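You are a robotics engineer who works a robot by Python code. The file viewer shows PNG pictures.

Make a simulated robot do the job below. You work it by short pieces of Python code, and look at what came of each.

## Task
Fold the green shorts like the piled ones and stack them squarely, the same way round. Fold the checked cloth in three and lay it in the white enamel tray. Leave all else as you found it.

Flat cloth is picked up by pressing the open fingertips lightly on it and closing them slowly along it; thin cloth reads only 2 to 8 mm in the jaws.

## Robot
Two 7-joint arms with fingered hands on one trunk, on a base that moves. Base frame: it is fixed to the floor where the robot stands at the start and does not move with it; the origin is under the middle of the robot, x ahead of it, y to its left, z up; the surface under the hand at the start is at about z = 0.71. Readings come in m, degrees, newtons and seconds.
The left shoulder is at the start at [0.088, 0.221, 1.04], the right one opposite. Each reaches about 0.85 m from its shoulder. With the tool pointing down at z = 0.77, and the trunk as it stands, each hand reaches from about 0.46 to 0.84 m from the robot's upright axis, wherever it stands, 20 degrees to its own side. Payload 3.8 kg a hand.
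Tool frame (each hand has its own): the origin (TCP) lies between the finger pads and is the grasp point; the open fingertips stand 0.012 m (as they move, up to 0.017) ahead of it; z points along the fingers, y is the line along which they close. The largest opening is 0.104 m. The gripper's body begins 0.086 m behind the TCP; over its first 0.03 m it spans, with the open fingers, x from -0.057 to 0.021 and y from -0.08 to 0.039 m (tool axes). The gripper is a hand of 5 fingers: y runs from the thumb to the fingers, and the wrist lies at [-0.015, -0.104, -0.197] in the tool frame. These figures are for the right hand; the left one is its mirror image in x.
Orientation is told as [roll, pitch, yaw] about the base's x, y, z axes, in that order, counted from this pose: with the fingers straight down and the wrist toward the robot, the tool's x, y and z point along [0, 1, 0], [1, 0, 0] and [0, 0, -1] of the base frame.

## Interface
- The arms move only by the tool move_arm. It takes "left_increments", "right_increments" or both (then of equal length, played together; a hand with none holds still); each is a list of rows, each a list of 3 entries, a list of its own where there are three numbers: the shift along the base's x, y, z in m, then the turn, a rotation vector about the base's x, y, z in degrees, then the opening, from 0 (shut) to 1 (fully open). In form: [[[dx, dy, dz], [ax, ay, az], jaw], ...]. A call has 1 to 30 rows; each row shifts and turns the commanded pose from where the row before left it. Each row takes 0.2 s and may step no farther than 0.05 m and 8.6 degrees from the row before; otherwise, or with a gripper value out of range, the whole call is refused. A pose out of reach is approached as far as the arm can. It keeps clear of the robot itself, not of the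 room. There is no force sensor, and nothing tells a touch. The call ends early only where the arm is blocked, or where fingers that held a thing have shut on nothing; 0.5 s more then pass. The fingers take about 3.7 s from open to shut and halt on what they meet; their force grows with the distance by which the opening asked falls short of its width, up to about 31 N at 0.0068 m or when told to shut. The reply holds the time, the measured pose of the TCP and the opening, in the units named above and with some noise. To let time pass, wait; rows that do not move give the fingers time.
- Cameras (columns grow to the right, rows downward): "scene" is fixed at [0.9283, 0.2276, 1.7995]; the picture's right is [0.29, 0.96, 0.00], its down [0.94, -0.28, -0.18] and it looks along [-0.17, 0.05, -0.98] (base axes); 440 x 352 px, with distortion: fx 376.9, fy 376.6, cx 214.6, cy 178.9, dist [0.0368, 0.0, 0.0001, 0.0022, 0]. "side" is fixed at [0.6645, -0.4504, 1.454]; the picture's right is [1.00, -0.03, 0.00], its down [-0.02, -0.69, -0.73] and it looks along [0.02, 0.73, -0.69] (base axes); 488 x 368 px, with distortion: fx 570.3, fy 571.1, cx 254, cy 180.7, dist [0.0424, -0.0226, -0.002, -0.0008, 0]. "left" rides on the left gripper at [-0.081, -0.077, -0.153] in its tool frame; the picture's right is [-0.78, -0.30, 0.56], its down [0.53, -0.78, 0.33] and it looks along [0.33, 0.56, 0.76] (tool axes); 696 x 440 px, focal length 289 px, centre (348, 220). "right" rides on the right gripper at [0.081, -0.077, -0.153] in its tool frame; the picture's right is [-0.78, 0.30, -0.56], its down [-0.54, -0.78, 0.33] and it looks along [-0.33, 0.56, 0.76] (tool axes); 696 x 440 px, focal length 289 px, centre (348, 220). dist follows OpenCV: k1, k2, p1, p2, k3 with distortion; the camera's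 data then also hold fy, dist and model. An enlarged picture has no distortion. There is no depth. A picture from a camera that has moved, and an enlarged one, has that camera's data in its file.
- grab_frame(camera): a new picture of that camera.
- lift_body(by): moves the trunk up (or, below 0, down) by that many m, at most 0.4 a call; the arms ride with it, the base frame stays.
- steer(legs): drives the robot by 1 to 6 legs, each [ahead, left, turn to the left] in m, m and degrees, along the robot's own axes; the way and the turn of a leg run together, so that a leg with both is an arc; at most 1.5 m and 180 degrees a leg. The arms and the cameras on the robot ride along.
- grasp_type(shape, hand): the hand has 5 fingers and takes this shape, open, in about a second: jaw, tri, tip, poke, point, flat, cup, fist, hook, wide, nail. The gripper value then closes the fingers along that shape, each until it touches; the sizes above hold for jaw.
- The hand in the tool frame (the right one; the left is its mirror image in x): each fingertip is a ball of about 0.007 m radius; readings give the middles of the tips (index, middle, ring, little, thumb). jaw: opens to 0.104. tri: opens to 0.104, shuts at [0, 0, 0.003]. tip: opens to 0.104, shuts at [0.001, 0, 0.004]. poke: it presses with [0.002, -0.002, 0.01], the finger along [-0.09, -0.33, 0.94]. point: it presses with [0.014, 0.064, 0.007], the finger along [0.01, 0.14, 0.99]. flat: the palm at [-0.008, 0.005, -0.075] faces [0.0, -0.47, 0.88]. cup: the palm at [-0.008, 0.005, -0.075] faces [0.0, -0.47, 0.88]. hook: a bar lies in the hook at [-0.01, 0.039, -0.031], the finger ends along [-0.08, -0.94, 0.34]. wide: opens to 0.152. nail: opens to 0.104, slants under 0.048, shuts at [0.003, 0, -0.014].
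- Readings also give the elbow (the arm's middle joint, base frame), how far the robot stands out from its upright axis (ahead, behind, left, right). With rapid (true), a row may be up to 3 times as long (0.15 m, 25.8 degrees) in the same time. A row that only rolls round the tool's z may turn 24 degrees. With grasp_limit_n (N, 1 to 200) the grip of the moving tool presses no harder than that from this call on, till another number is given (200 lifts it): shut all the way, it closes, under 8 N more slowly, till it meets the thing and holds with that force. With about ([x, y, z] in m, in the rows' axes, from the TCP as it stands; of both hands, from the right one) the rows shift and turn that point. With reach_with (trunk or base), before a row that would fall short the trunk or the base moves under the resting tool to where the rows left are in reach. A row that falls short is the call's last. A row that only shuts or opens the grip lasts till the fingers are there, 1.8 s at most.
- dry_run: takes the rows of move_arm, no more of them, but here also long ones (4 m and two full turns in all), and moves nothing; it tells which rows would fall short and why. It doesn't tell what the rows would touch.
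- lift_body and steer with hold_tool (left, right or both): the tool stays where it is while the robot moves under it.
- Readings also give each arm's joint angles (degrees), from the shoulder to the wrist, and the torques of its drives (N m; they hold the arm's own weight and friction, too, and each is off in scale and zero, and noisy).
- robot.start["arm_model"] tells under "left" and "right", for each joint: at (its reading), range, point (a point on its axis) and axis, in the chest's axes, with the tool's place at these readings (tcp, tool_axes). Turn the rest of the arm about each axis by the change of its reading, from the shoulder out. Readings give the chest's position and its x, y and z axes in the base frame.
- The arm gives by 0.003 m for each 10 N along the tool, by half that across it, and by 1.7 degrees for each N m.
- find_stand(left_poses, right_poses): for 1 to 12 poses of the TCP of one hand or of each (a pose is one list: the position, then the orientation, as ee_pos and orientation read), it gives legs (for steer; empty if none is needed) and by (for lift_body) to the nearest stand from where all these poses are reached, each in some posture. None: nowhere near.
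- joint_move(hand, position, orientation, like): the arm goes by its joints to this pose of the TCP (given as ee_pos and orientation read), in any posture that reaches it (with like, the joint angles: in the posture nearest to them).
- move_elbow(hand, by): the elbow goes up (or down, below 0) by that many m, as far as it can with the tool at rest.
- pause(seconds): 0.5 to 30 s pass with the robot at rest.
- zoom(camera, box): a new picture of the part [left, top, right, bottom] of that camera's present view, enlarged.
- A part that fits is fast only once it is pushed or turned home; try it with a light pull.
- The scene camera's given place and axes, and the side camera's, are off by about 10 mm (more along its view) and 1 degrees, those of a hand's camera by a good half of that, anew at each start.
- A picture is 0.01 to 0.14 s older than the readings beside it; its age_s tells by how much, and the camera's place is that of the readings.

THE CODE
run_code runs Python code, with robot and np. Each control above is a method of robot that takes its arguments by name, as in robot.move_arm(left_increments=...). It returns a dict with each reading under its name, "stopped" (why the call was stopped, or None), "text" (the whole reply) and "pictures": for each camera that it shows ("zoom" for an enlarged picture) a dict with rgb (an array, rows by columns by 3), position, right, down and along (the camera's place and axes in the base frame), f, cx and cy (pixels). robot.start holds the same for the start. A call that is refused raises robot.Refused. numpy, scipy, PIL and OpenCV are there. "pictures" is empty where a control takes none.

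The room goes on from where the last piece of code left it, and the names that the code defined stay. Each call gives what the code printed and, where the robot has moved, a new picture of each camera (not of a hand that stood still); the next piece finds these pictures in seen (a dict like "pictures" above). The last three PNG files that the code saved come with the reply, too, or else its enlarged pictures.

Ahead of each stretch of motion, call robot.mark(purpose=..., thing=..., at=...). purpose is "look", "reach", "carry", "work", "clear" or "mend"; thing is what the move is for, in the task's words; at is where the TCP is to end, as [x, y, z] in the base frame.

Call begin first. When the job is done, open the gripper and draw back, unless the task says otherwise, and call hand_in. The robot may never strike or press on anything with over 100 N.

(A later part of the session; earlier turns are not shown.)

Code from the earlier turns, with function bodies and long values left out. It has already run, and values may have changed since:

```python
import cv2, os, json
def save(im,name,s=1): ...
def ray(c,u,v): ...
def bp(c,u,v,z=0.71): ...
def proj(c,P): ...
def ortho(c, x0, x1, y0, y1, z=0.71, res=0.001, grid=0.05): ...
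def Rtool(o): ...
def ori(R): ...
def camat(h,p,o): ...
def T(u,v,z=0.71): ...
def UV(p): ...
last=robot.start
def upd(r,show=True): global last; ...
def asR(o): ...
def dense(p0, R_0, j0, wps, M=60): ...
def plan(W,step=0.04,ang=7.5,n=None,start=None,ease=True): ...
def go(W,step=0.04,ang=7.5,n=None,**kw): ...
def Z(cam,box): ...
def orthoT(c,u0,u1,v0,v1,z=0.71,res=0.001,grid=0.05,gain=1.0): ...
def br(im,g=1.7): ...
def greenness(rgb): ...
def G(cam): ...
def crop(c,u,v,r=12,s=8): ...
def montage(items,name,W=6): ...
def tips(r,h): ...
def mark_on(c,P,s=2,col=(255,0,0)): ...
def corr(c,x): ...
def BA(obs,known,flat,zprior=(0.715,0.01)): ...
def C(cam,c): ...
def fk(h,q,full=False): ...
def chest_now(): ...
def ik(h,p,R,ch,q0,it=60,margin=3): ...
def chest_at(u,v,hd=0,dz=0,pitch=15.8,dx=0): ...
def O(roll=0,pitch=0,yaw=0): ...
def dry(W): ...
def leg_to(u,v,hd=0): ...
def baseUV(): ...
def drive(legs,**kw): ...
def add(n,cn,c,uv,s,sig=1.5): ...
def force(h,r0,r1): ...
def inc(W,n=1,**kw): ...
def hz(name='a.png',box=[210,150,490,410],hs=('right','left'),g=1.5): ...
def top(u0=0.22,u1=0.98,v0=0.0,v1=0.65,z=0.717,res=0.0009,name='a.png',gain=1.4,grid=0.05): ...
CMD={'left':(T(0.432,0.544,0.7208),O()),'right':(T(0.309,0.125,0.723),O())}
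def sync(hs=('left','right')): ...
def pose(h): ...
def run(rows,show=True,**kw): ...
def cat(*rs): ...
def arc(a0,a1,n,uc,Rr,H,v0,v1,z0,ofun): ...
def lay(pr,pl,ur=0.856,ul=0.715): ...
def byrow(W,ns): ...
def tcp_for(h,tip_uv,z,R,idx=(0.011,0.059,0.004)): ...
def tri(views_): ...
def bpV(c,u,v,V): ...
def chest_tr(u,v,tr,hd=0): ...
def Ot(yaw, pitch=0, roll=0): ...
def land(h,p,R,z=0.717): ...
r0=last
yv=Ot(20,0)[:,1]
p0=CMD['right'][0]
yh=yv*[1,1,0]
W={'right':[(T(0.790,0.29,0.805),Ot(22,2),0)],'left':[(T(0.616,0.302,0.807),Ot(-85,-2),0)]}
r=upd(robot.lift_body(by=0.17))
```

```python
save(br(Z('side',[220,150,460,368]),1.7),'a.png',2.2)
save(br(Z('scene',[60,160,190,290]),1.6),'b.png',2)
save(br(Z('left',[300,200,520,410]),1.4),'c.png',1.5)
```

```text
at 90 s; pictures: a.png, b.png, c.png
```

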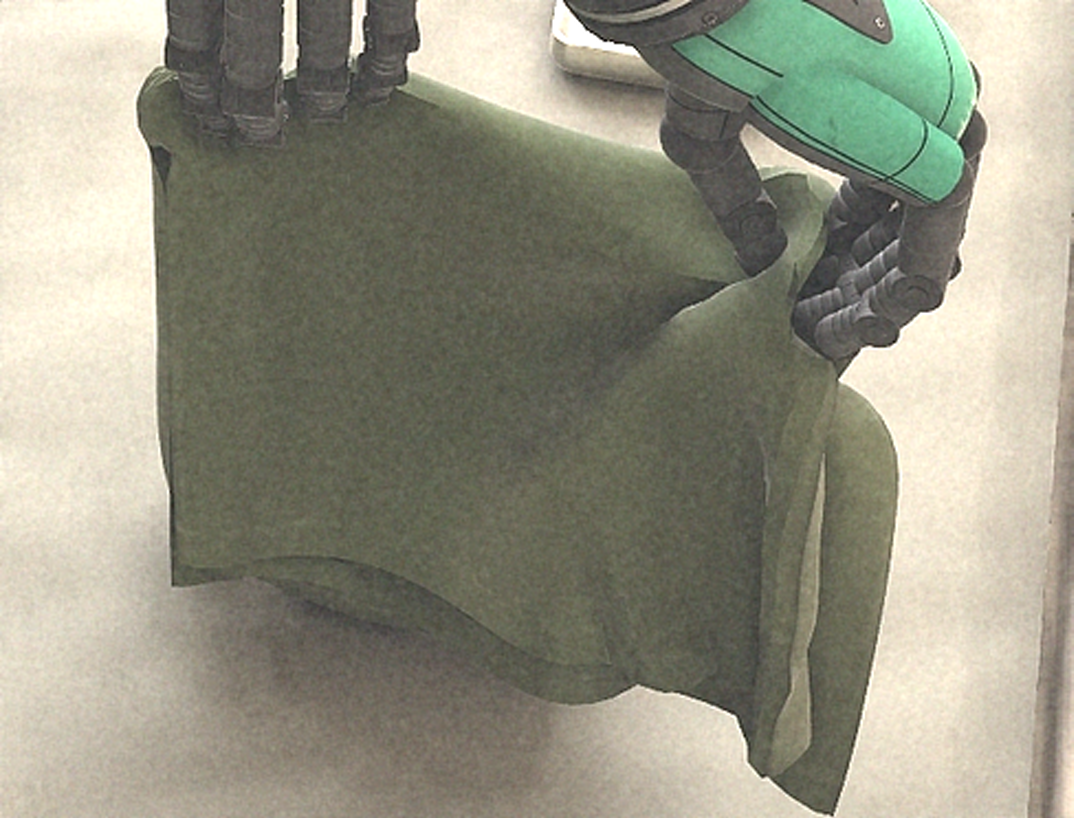

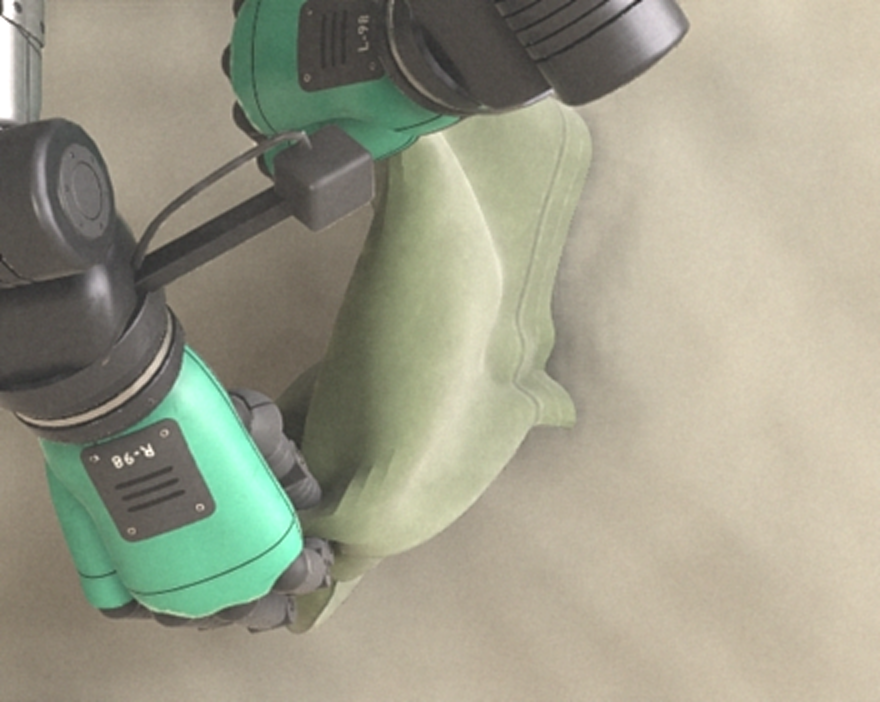

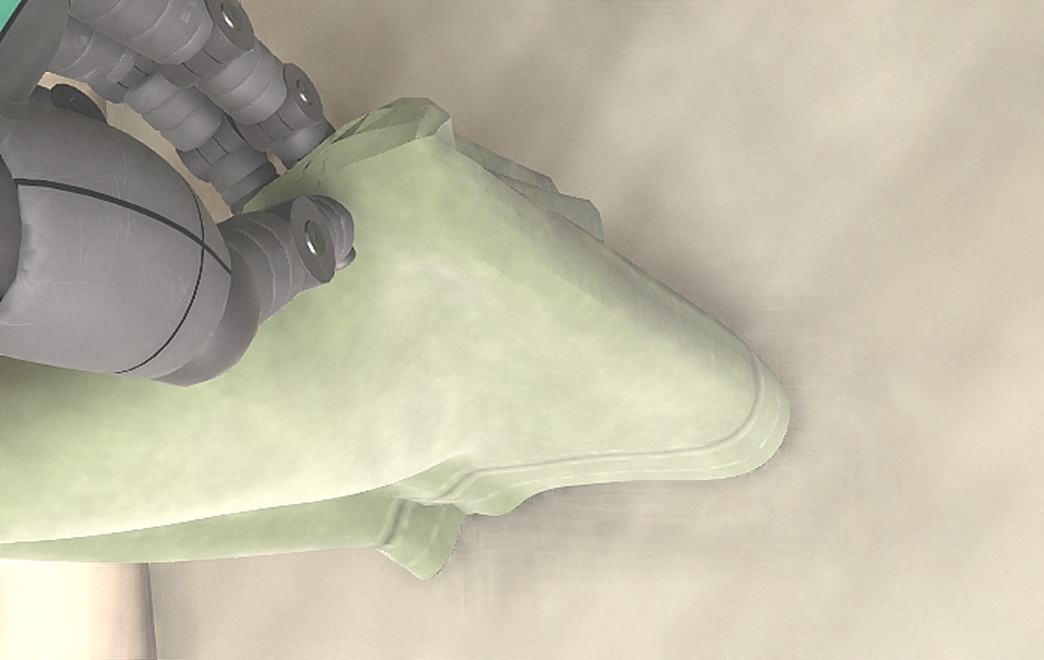

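```python
W={'right':[(T(0.775,0.31,1.005),Ot(27,4),0),(T(0.727,0.405,1.02),Ot(35,8),0)],'left':[(T(0.592,0.318,1.005),Ot(-86,-1),0),(T(0.533,0.408,1.02),Ot(-88,0),0)]}
r1=plan(W,step=0.02); d=robot.dry_run(**r1)['text'].split('left fingertips')[0]; print(d)
if 'every row' in d:
    r=run(r1); print(UV(r['left_elbow']),UV(r['right_elbow']))
    save(br(Z('side',[130,60,420,330]),1.7),'a.png',2.2)
    save(br(Z('scene',[90,130,230,270]),1.6),'b.png',2)
```

```text
every row is in reach

t 92.7 stopped None base [0.1663, 0.3342, -21.2] chest [0.1841, 0.3292, 1.1378] [-0.211, 0.246]
  left [0.6423, 0.1929, 1.0218] UV [0.5319 0.4084 1.0218] [-0.1, -0.1, -108.6] 0.0035 [71.2, 24.1, -36.9, 95.1, 83.9, -97.8, -29.7]
  right [0.8218, 0.1231, 1.0231] UV [0.7245 0.4069 1.0231] [0.1, 8.0, 14.3] 0.0025 [101.0, -9.9, -50.6, 22.7, 57.6, -77.1, -7.3]
[0.3488 0.6954 1.0249] [0.3763 0.2231 1.1599]
at 94 s; pictures: scene, right, left, side, a.png, b.png
```

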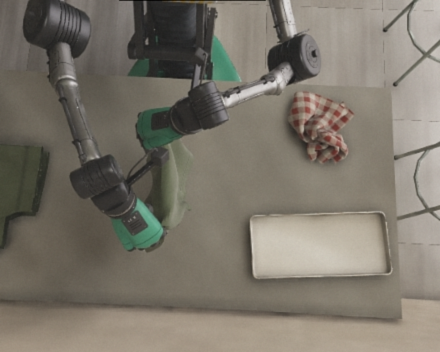

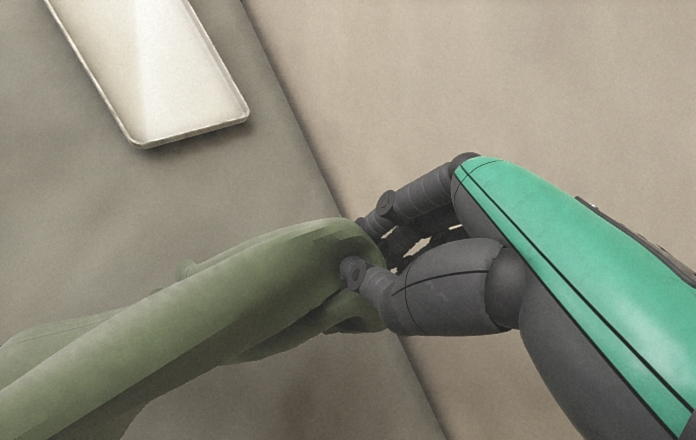

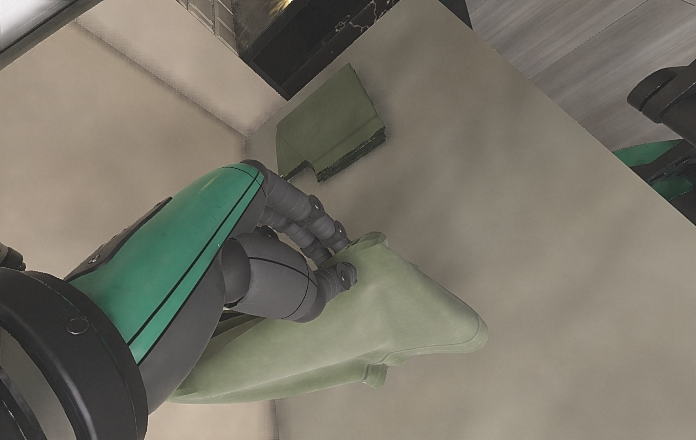

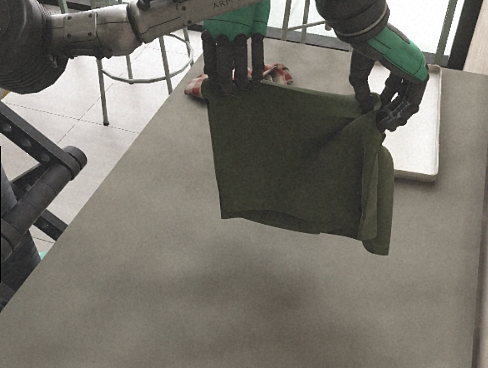

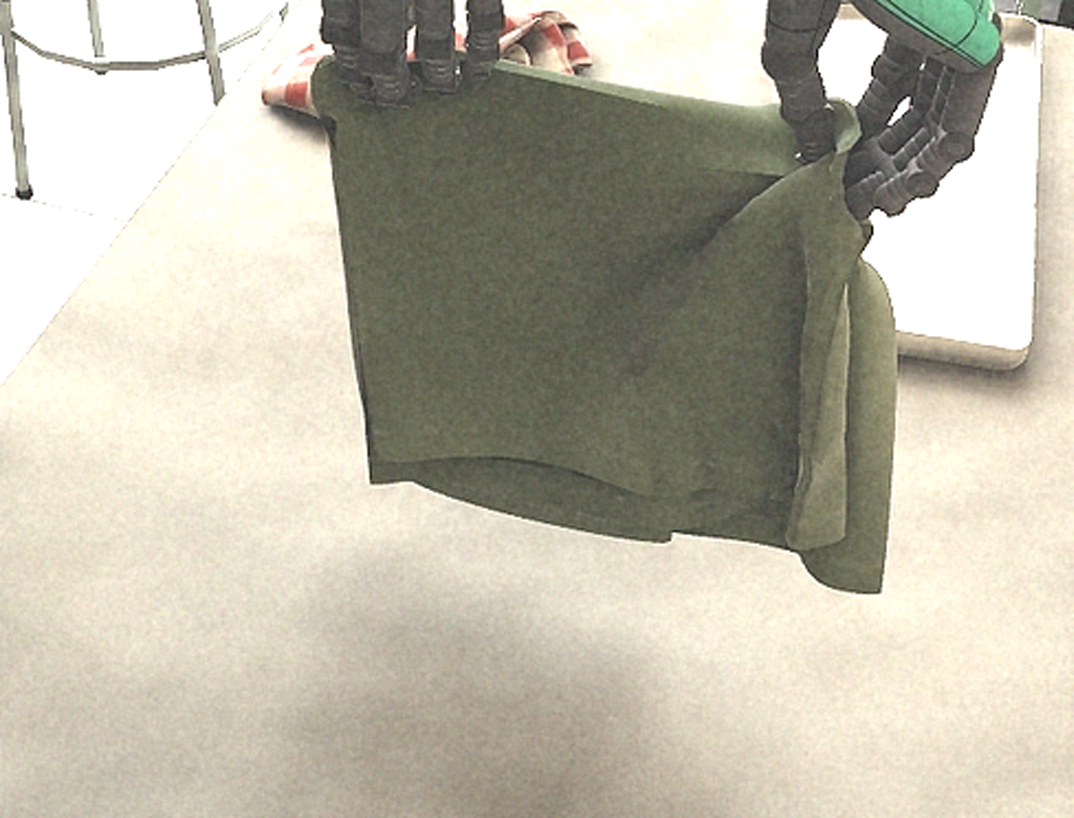

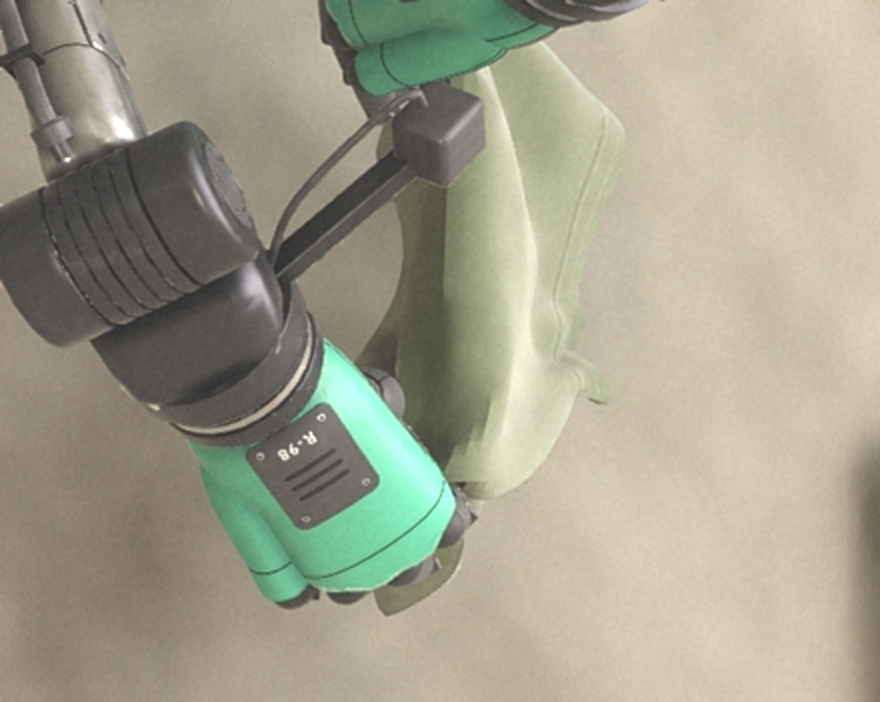

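```python
print(last['right_fingertips'])
cs=C('scene',Z('scene',[90,130,230,270])); cl=C('left',Z('left',[300,200,520,410])); cd=C('side',Z('side',[130,60,420,330])); cr=C('right',Z('right',[0,200,400,440]))
save(br(cl,1.4),'a.png',1.5); save(br(cr,1.8),'b.png',1.5)
def T3(*vs):
    p,e=tri([(c,(np.array(uv,float)+.5)/s-.5) for c,uv,s in vs]); return UV(p),e
print('waist far lower',T3((cs,(607,400),2),(C('left',seen['left']),(378,387),1),(cd,(672,541),2.2)))
print('waist near',T3((cs,(625,135),2),(C('left',seen['left']),(487,335),1)))
print('lower hem far',T3((cs,(387,614),2),(cd,(881,592),2.2)))
for V in(0.39,0.41): print('hem inner',bpV(cd,370/2.2,484/2.2,V),'upper hem far',bpV(cd,843/2.2,541/2.2,V-0.03),'top near',bpV(cd,313/2.2,80/2.2,V))
```

```text
[[0.0089, 0.0141, 0.0047], [-0.0097, 0.0048, 0.0004], [-0.0269, 0.0035, 0.0], [-0.0426, 0.0057, -0.012], [0.0056, 0.0003, 0.0005]]
waist far lower (array([0.6749, 0.462 , 0.7236]), [array([-11.2,  11.1]), array([11.3, -3. ]), array([  4.7, -11.1])])
waist near (array([0.5098, 0.4624, 0.747 ]), [array([-12. ,  -1.7]), array([ 5.2, 11.5])])
lower hem far (array([0.7864, 0.3722, 0.8076]), [array([ 0.1, -0.4]), array([0.3, 0.1])])
hem inner [0.5201 0.39   0.7688] upper hem far [0.7646 0.36   0.849 ] top near [0.505  0.39   1.0203]
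hem inner [0.5111 0.41   0.7449] upper hem far [0.7642 0.38   0.8268] top near [0.4955 0.41   1.0052]
at 96 s; pictures: a.png, b.png
```

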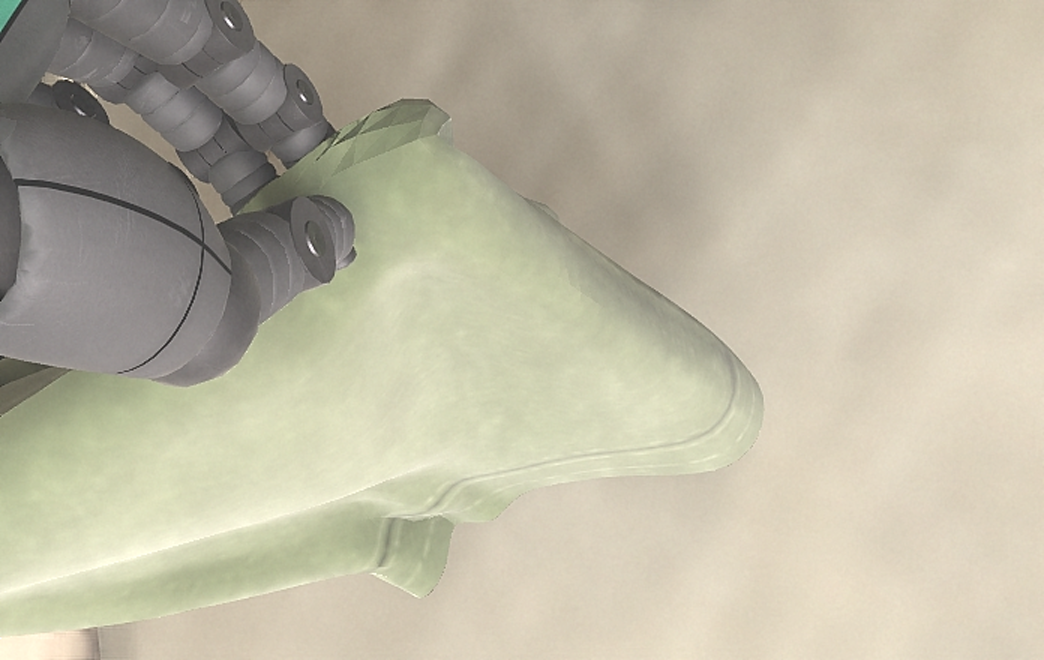

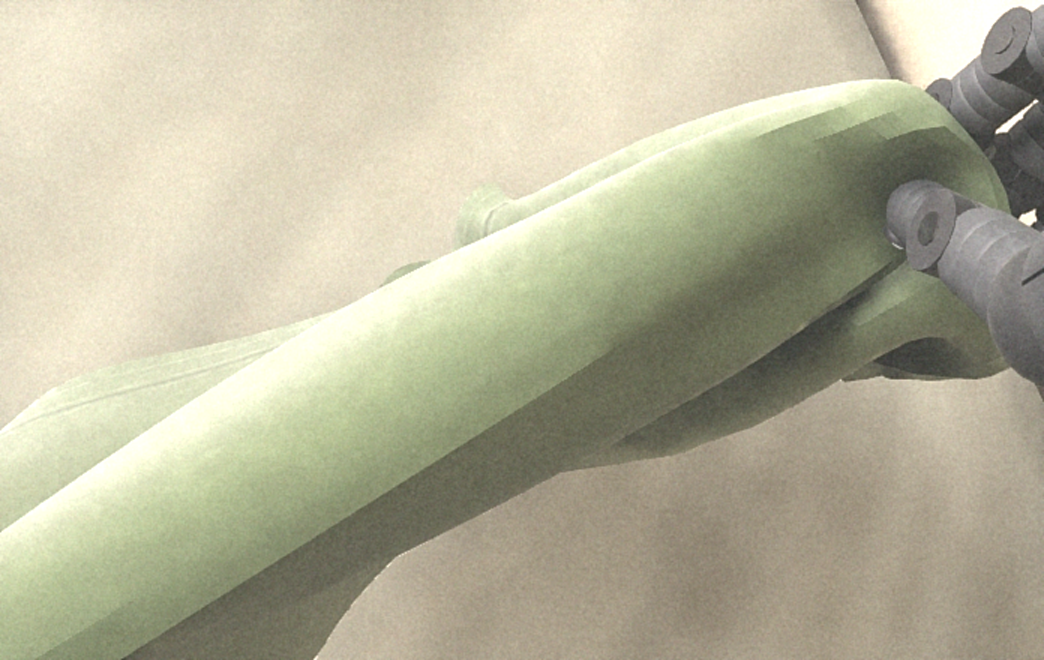

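```python
r=drive([leg_to(0.027,0.0)]); sync(); print(UV(r['left_elbow']),UV(r['right_elbow']))
def laypile(uL=0.53,uR=0.718):
    path=[(0.008,1.008),(-0.006,0.95),(-0.06,0.893),(-0.135,0.822),(-0.195,0.775),(-0.215,0.762)]
    WR=[(T(uR,v,z),Ot(35,p),0) for (v,z),p in zip(path,[5,7,10,12,12,12])]
    WL=[(T(uL,v,z),Ot(-88,p),0) for (v,z),p in zip(path,[0,3,8,12,12,12])]
    return WR,WL
WR,WL=laypile()
print(robot.dry_run(**plan({'right':WR,'left':WL},step=0.02))['text'].split('left fingertips')[0])
```

```text
t 99.0 stopped None base [0.0279, -0.014, -21.2] chest [0.0413, -0.0174, 1.138] [-0.211, 0.245]
  left [0.4998, -0.1539, 1.0218] UV [0.5219 0.0336 1.0218] [-0.1, 0.1, -108.7] 0.0035 [71.4, 23.9, -37.1, 94.8, 83.9, -98.1, -29.6]
  right [0.6791, -0.2236, 1.0231] UV [0.7142 0.0321 1.0231] [0.1, 8.0, 14.3] 0.0025 [101.0, -9.9, -50.6, 22.7, 57.6, -77.1, -7.3]
baseUV [ 0.0311 -0.0032 -0.4   ]
[0.3389 0.3182 1.0259] [ 0.3662 -0.1529  1.16  ]
every row is in reach
at 99 s; pictures: scene, right, left, side
```

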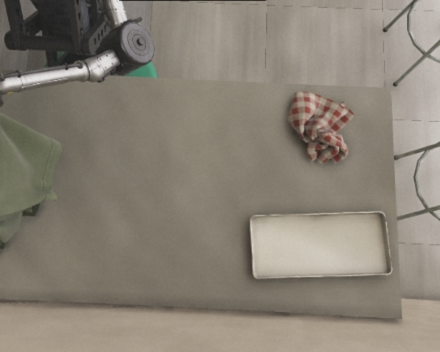

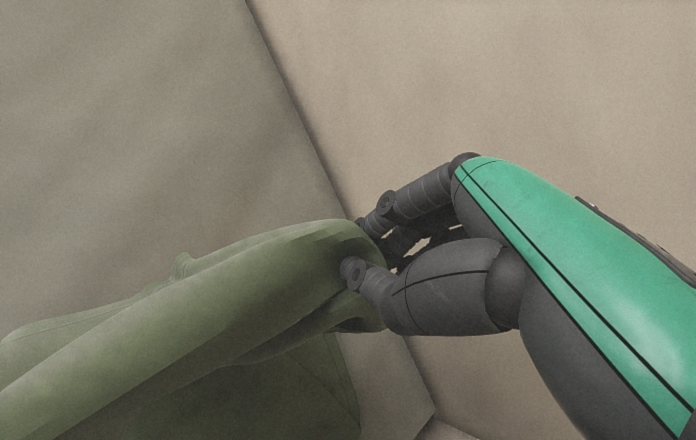

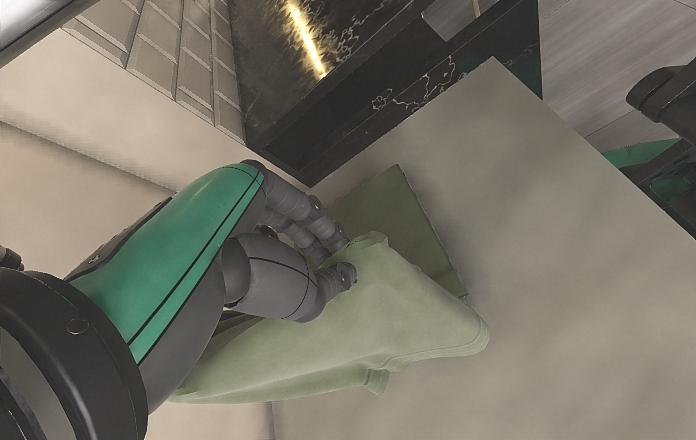

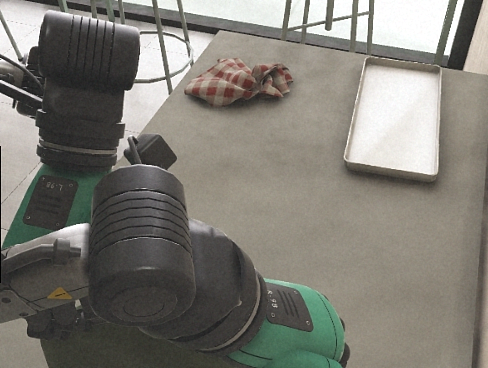

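```python
cs=C('scene',Z('scene',[0,100,130,260])); cl=C('left',Z('left',[330,150,520,410]))
save(br(cs,1.6),'a.png',2); save(br(cl,1.5),'b.png',1.5)
cl0=C('left',seen['left'])
print('pile fold near',UV(bp(cl0,396,164,0.742)),'waist near',UV(bp(cl0,467,293,0.733)))
print('counter',[bpV(cl0,u,v,-0.39) for u,v in[(245,143),(308,187),(538,0),(543,97)]])
```

```text
pile fold near [ 0.5029 -0.2494  0.742 ] waist near [0.4985 0.0134 0.733 ]
counter [array([ 0.7291, -0.39  ,  0.8945]), array([ 0.7358, -0.39  ,  0.6913]), array([ 0.1536, -0.39  ,  0.7307]), array([ 0.1527, -0.39  ,  0.4699])]
at 102 s; pictures: a.png, b.png
```

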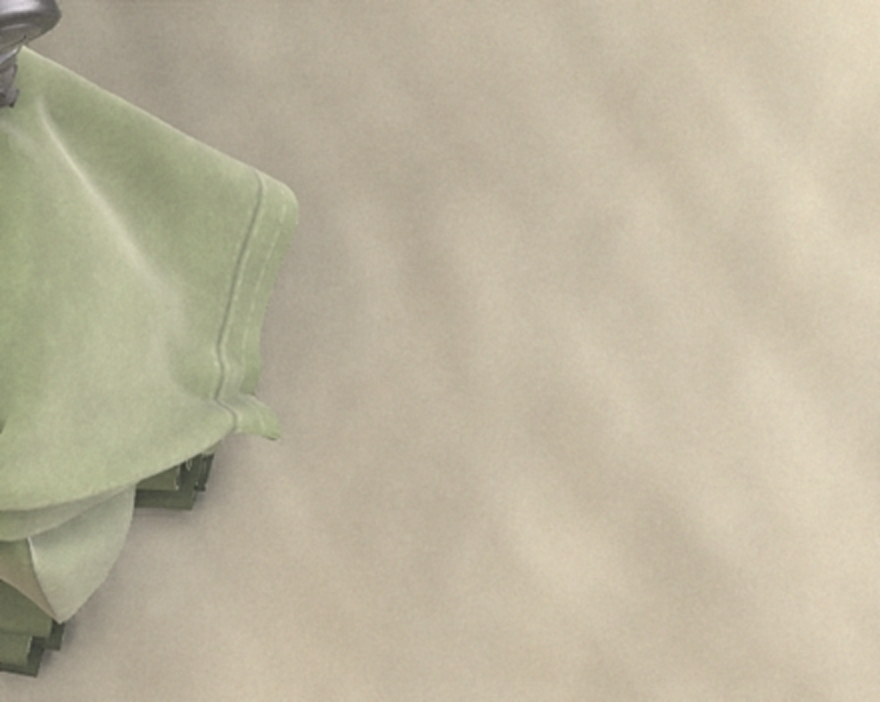

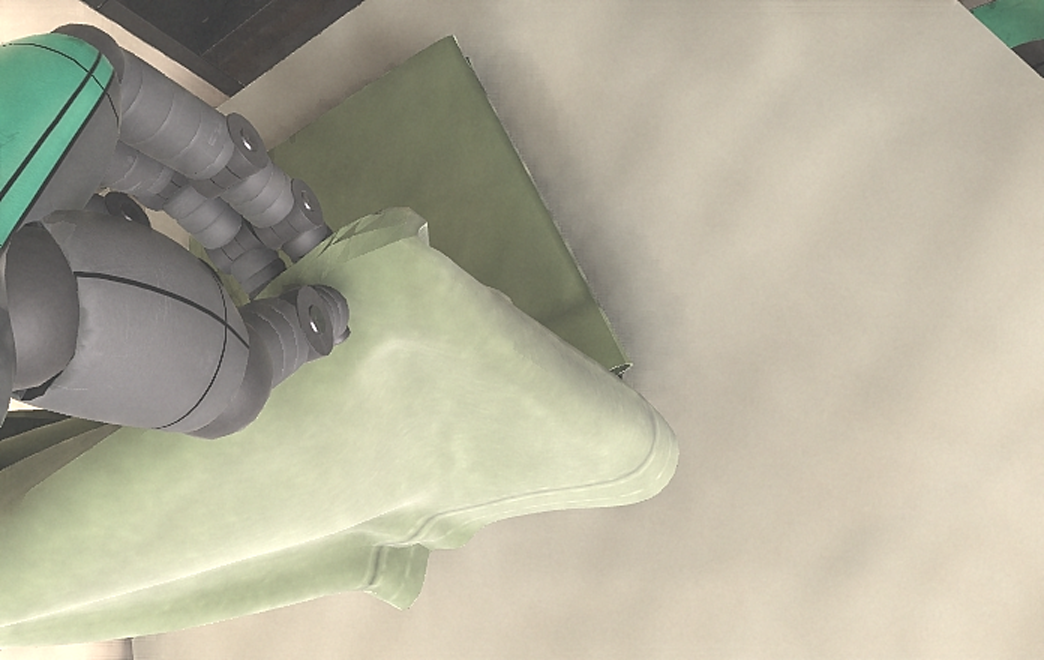

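```python
print('waist far lower',T3((cs,(278,438),2),(cl,(406,610),1.5)))
print('waist far upper',T3((cs,(260,372),2),(cl,(468,545),1.5)))
print('waist near',T3((cs,(297,205),2),(cl,(675,470),1.5)))
print('lower hem far',UV(bp(cs,63/2,622/2,0.808)))
```

```text
waist far lower (array([0.6587, 0.0933, 0.769 ]), [array([-0.9,  0.4]), array([1.2, 1.1])])
waist far upper (array([0.6156, 0.0733, 0.7603]), [array([-0.3,  0.1]), array([0.5, 0.4])])
waist near (array([0.5004, 0.0739, 0.7418]), [array([-1. ,  0.6]), array([2.1, 1. ])])
lower hem far [ 0.7784 -0.0011  0.808 ]
at 102 s; pictures: none, as the robot has not moved
```

```python
uL,uR=0.532,0.722
WR=[(T(uR,0.004,1.0),Ot(35,6),0),(T(uR,-0.008,0.945),Ot(35,8),0),(T(uR,-0.06,0.892),Ot(35,10),0)]
WL=[(T(uL,0.004,1.008),Ot(-88,0),0),(T(uL,-0.008,0.945),Ot(-88,3),0),(T(uL,-0.06,0.892),Ot(-88,8),0)]
r1=plan({'right':WR,'left':WL},step=0.016); d=robot.dry_run(**r1)['text'].split('left fingertips')[0]; print(d)
if 'every row' in d:
    robot.mark(purpose='carry',thing='green shorts',at=T(uR,-0.222,0.758).tolist())
    r=run(r1); print(UV(r['left_elbow']),UV(r['right_elbow']))
    save(br(Z('scene',[0,100,130,260]),1.6),'a.png',2); save(br(Z('left',[300,130,600,440]),1.5),'b.png',1.5)
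```

```text
every row is in reach

t 105.3 stopped None base [0.0279, -0.0138, -21.2] chest [0.0408, -0.0186, 1.1376] [-0.211, 0.245]
  left [0.4759, -0.2469, 0.8916] UV [ 0.5326 -0.0618  0.8916] [-0.2, 8.1, -109.0] 0.0035 [67.6, 11.3, -52.1, 83.0, 68.6, -87.8, -31.5]
  right [0.6533, -0.3131, 0.892] UV [ 0.7219 -0.0607  0.892 ] [0.3, 9.9, 14.1] 0.0025 [85.3, 7.5, -58.6, 40.7, 62.6, -70.8, -8.3]
[0.3431 0.2513 0.995 ] [ 0.371  -0.2387  1.077 ]
at 106 s; pictures: scene, right, left, side, a.png, b.png
```

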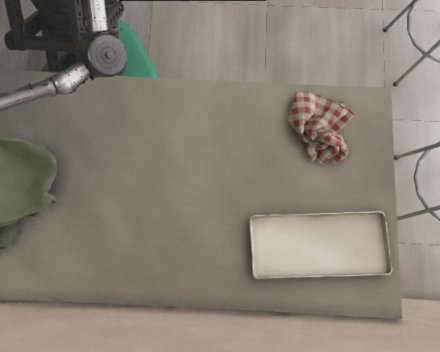

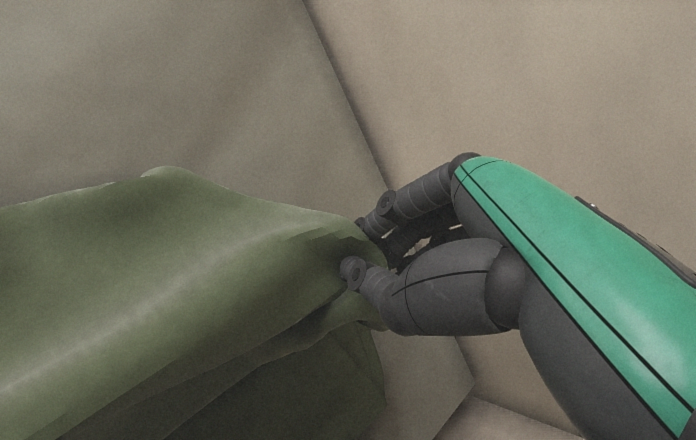

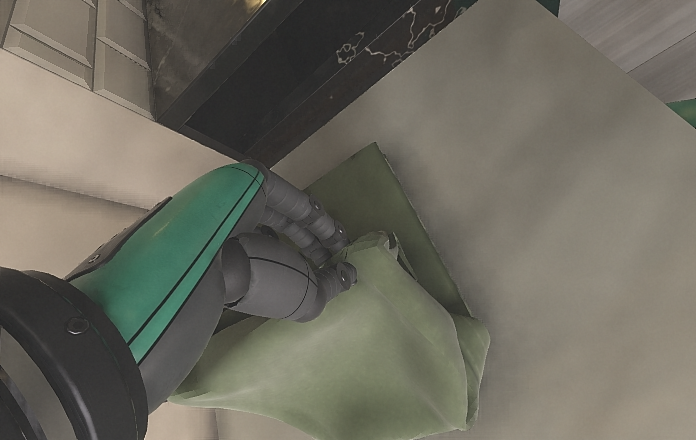

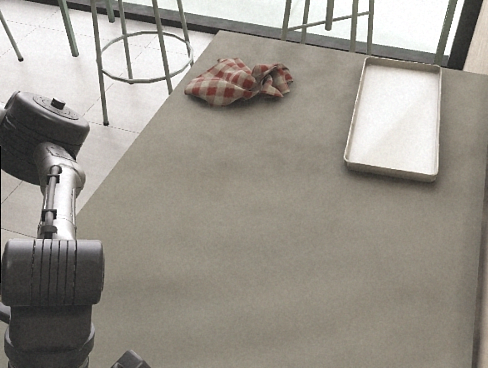

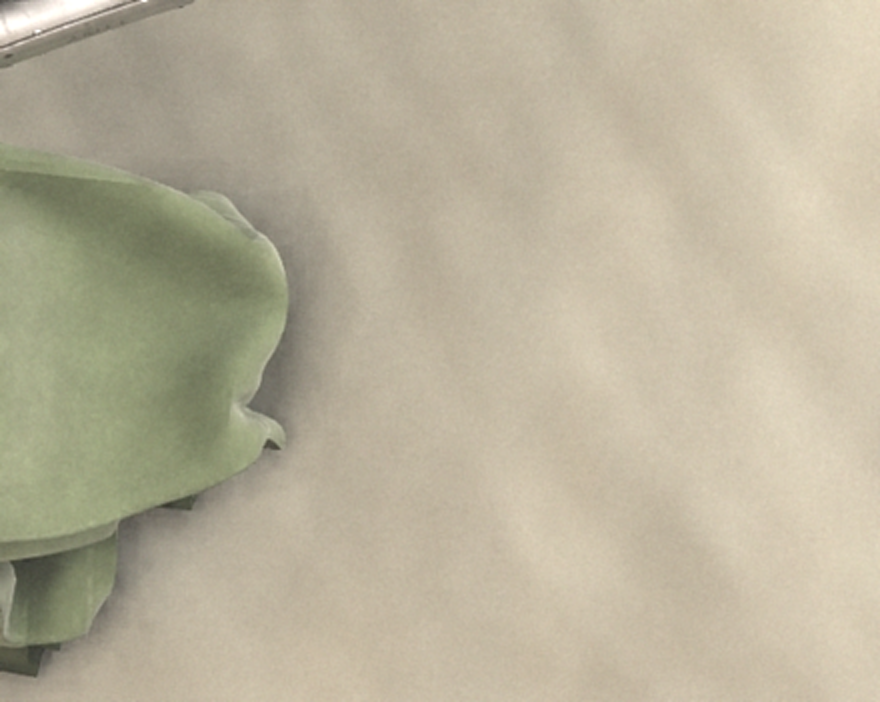

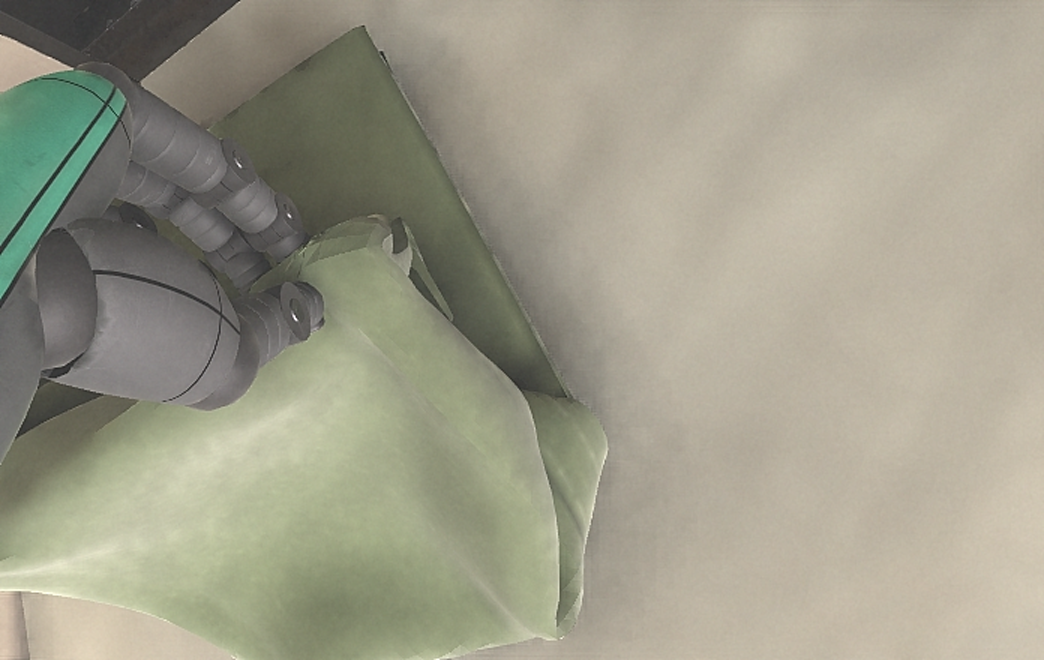

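```python
WR=[(T(uR,-0.115,0.872),Ot(35,11),0),(T(uR,-0.17,0.835),Ot(35,12),0),(T(uR,-0.208,0.795),Ot(35,12),0)]
WL=[(T(uL,-0.115,0.872),Ot(-88,11),0),(T(uL,-0.17,0.835),Ot(-88,14),0),(T(uL,-0.208,0.795),Ot(-88,15),0)]
r1=plan({'right':WR,'left':WL},step=0.018); d=robot.dry_run(**r1)['text'].split('left fingertips')[0]; print(d)
if 'every row' in d:
    r=run(r1); print(UV(r['left_elbow']),UV(r['right_elbow']))
    save(br(Z('scene',[0,100,130,260]),1.6),'a.png',2)
```

```text
every row is in reach

t 108.6 stopped None base [0.0279, -0.0138, -21.2] chest [0.0406, -0.0183, 1.1384] [-0.211, 0.245]
  left [0.423, -0.3842, 0.7952] UV [ 0.5319 -0.2089  0.7952] [0.2, 15.0, -108.9] 0.0035 [81.7, -18.4, -83.3, 37.6, 82.7, -65.8, -35.2]
  right [0.6004, -0.4524, 0.7947] UV [ 0.7219 -0.2097  0.7947] [-0.1, 12.0, 14.1] 0.0025 [77.9, 17.9, -57.3, 33.6, 68.9, -64.0, -27.3]
[0.3409 0.0963 1.0562] [ 0.3535 -0.2917  1.045 ]
at 109 s; pictures: scene, right, left, side, a.png
```

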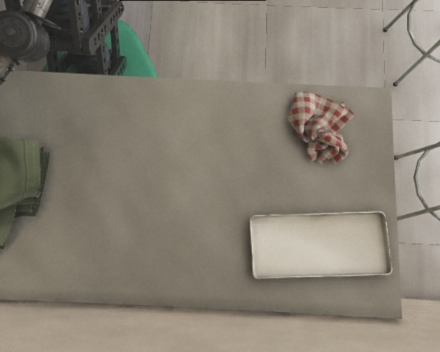

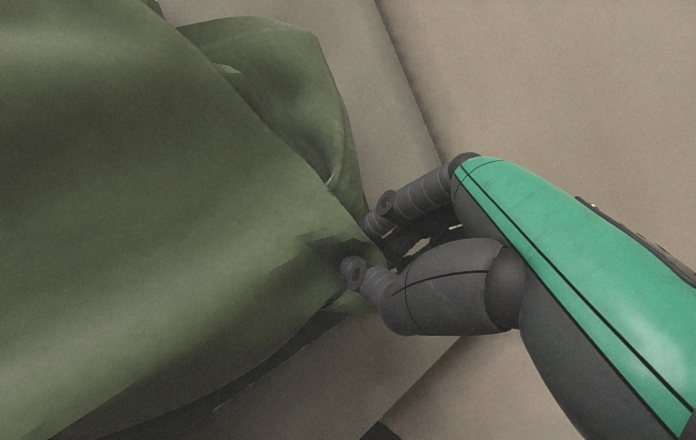

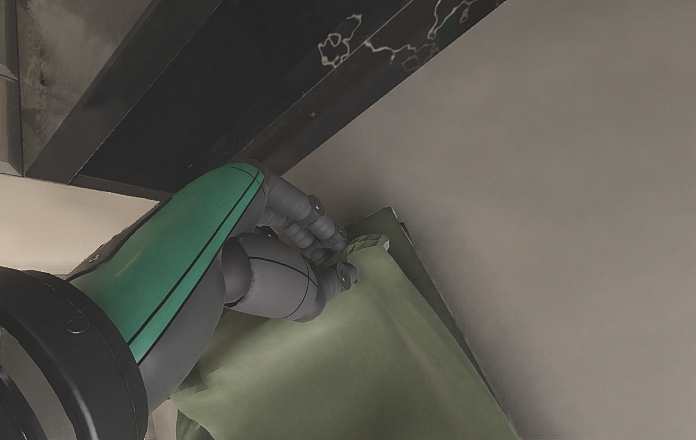

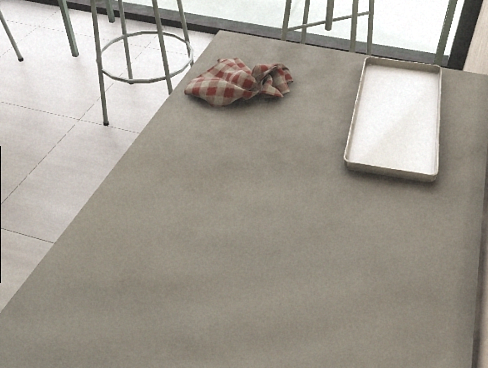

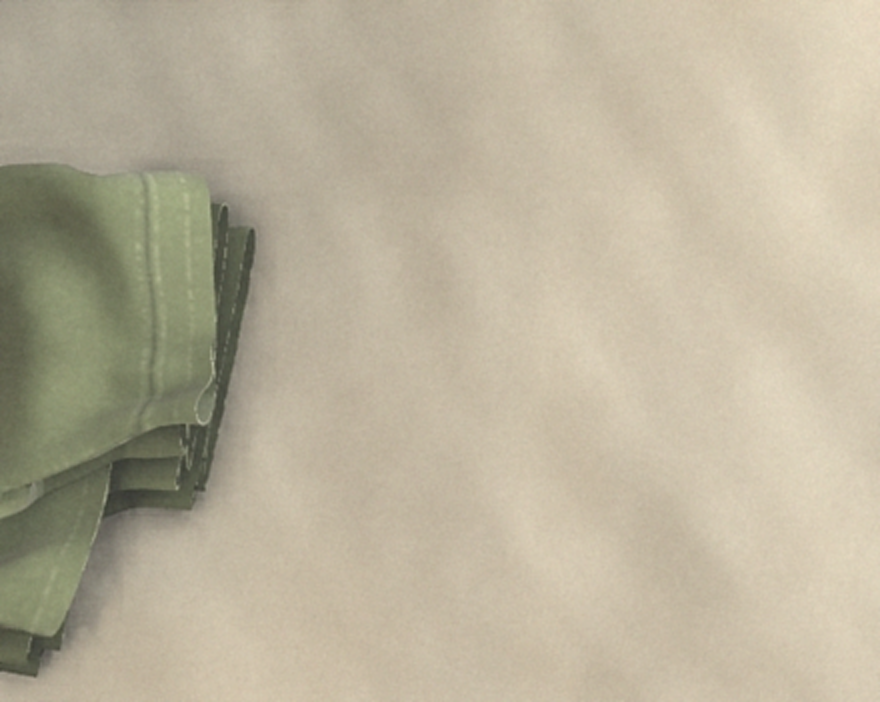

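```python
PILE=[(0.497,0.023),(0.694,0.018),(0.695,-0.02),(0.712,-0.051),(0.788,-0.051),(0.806,-0.064),(0.766,-0.245),(0.499,-0.244),(0.497,0.023)]
def pilemap(c,z=0.745,res=0.0006,gain=1.6):
    im=orthoT(c,0.44,0.86,-0.32,0.10,z=z,res=res,gain=gain)
    pts_=np.array([[(0.10-v)/res,(0.86-u)/res] for u,v in PILE],np.int32); cv2.polylines(im,[pts_],False,(255,0,0),1); return im
save(np.hstack([pilemap(C('scene',Z('scene',[0,100,130,260]))),pilemap(C('right',G('right')),gain=2)]),'a.png')
save(br(Z('right',[130,0,420,260]),2),'b.png',1.5)
```

```text
at 109 s; pictures: a.png, b.png
```

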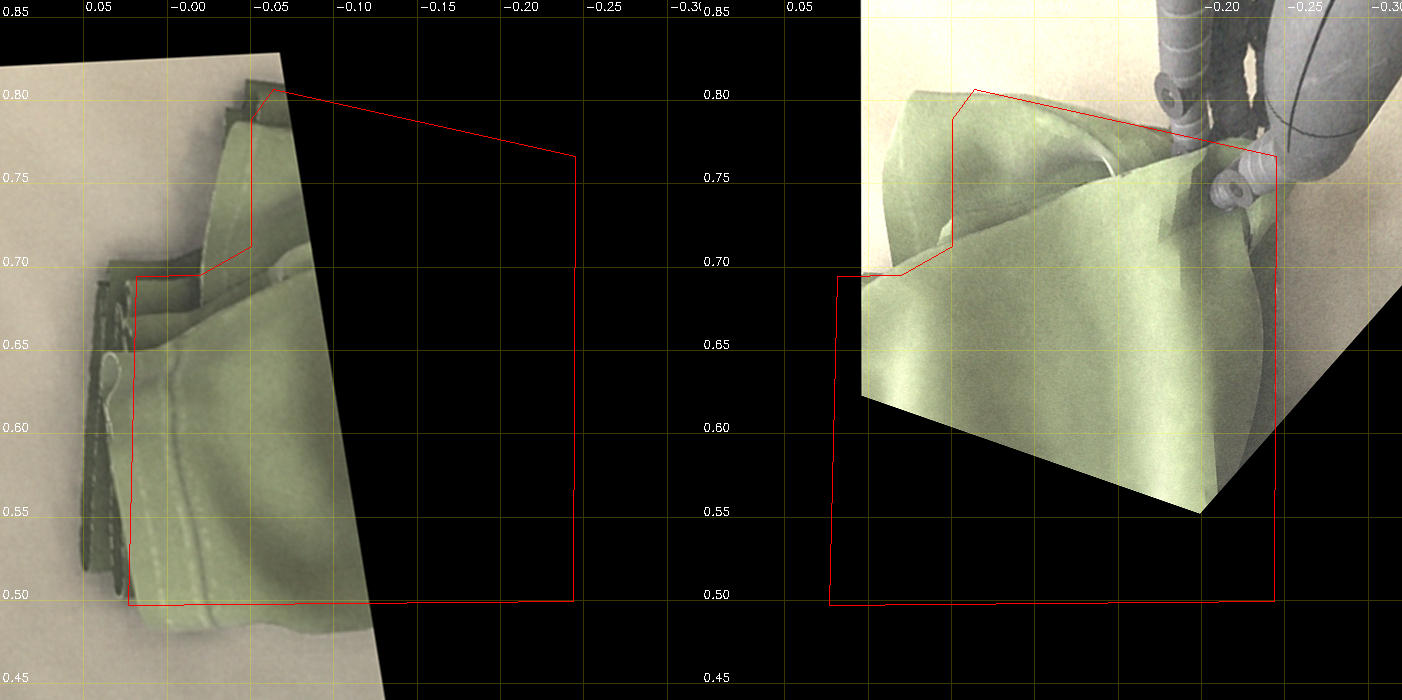

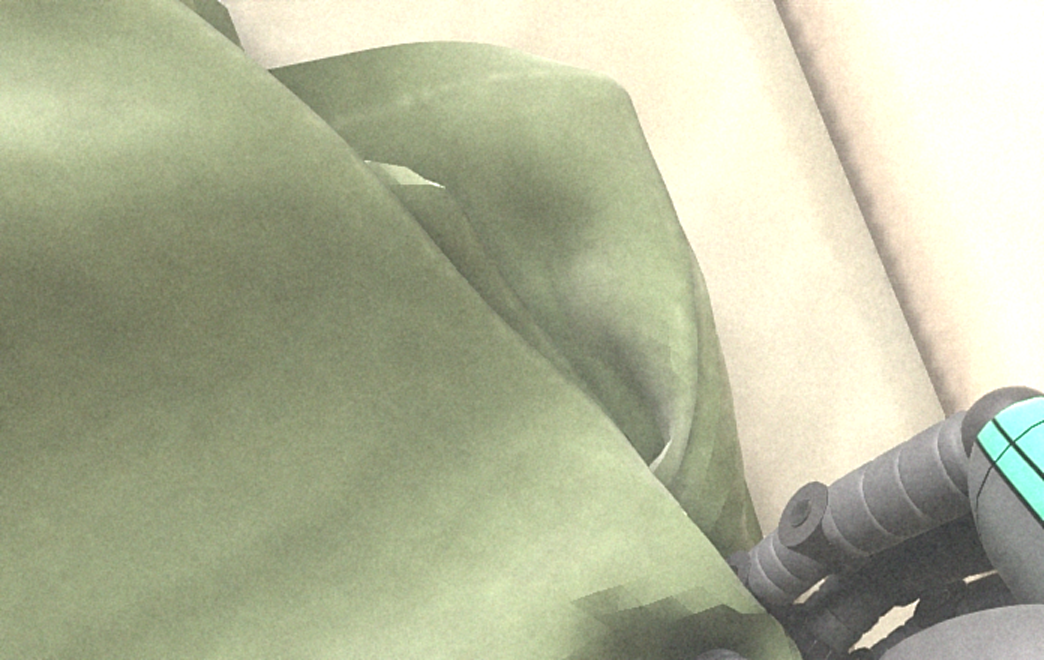

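```python
WR=[(T(0.731,-0.238,0.785),Ot(35,13),0),(T(0.733,-0.241,0.768),Ot(35,13),0)]
WL=[(T(0.541,-0.226,0.785),Ot(-88,14),0),(T(0.542,-0.229,0.768),Ot(-88,14),0)]
r1=byrow({'right':WR,'left':WL},[4,3]); d=robot.dry_run(**r1)['text'].split('left fingertips')[0]; print(d)
if 'every row' in d:
    r=run(r1); print(UV(r['left_elbow']),UV(r['right_elbow']))
    save(np.hstack([pilemap(C('scene',Z('scene',[0,100,130,260]))),pilemap(C('left',G('left')),z=0.75,gain=1.6)]),'a.png')
```

```text
left hand would fall short: row 3, 4, 6 (row 3: joint 2 at its end (1 is at the shoulder); short by 0.004 m and 0.0 degrees; the last pose is in reach with the trunk moved by -0.15 m; with reach_with the robot looks for a place from which the rows are in reach)
right hand would fall short: row 4, 6 (row 4: the arm is stretched; short by 0.006 m and 0.0 degrees; the last pose is in reach with the trunk moved by -0.1 m; with reach_with the robot looks for a place from which the rows are in reach)
at 109 s; pictures: scene, side
```

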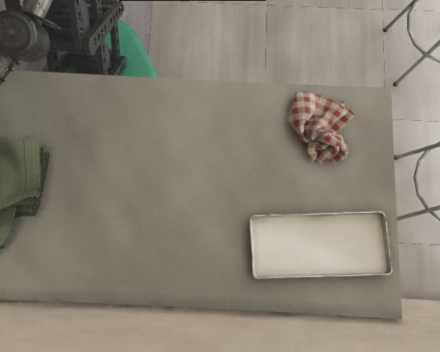

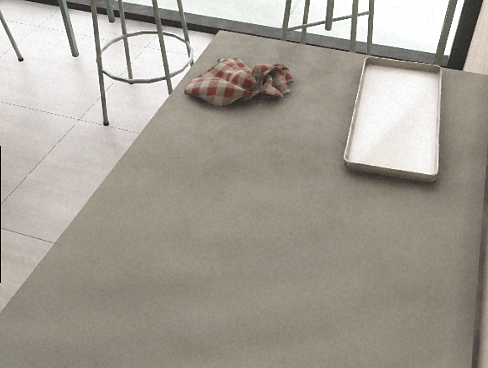

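```python
for pr,pl,yl in[(9,9,-85),(7,6,-83),(4,3,-80)]:
    WR=[(T(0.731,-0.238,0.785),Ot(35,pr+1),0),(T(0.733,-0.241,0.768),Ot(35,pr),0)]
    WL=[(T(0.541,-0.226,0.785),Ot(yl,pl+1),0),(T(0.542,-0.229,0.768),Ot(yl,pl),0)]
    r1=byrow({'right':WR,'left':WL},[4,3]); d=robot.dry_run(**r1)['text'].split('left fingertips')[0]; print(pr,pl,d)
    if 'every row' in d: break
if 'every row' in d:
    r=run(r1); print(UV(r['left_elbow']),UV(r['right_elbow']))
    save(np.hstack([pilemap(C('scene',Z('scene',[0,100,130,260]))),pilemap(C('left',G('left')),z=0.75,gain=1.6)]),'a.png')
```

```text
9 9 every row is in reach

t 110.3 stopped None base [0.028, -0.0138, -21.2] chest [0.0402, -0.0178, 1.1385] [-0.211, 0.245]
  left [0.4248, -0.4079, 0.769] UV [ 0.542  -0.2305  0.769 ] [0.0, 9.1, -105.9] 0.0035 [78.2, -23.8, -80.2, 25.6, 83.6, -58.5, -41.5]
  right [0.5986, -0.4858, 0.7685] UV [ 0.7321 -0.2416  0.7685] [0.0, 9.1, 14.2] 0.0025 [80.7, 11.5, -52.4, 12.5, 73.0, -57.9, -44.2]
[0.3245 0.0718 1.0461] [ 0.3631 -0.261   1.0579]
at 110 s; pictures: scene, right, left, side, a.png
```

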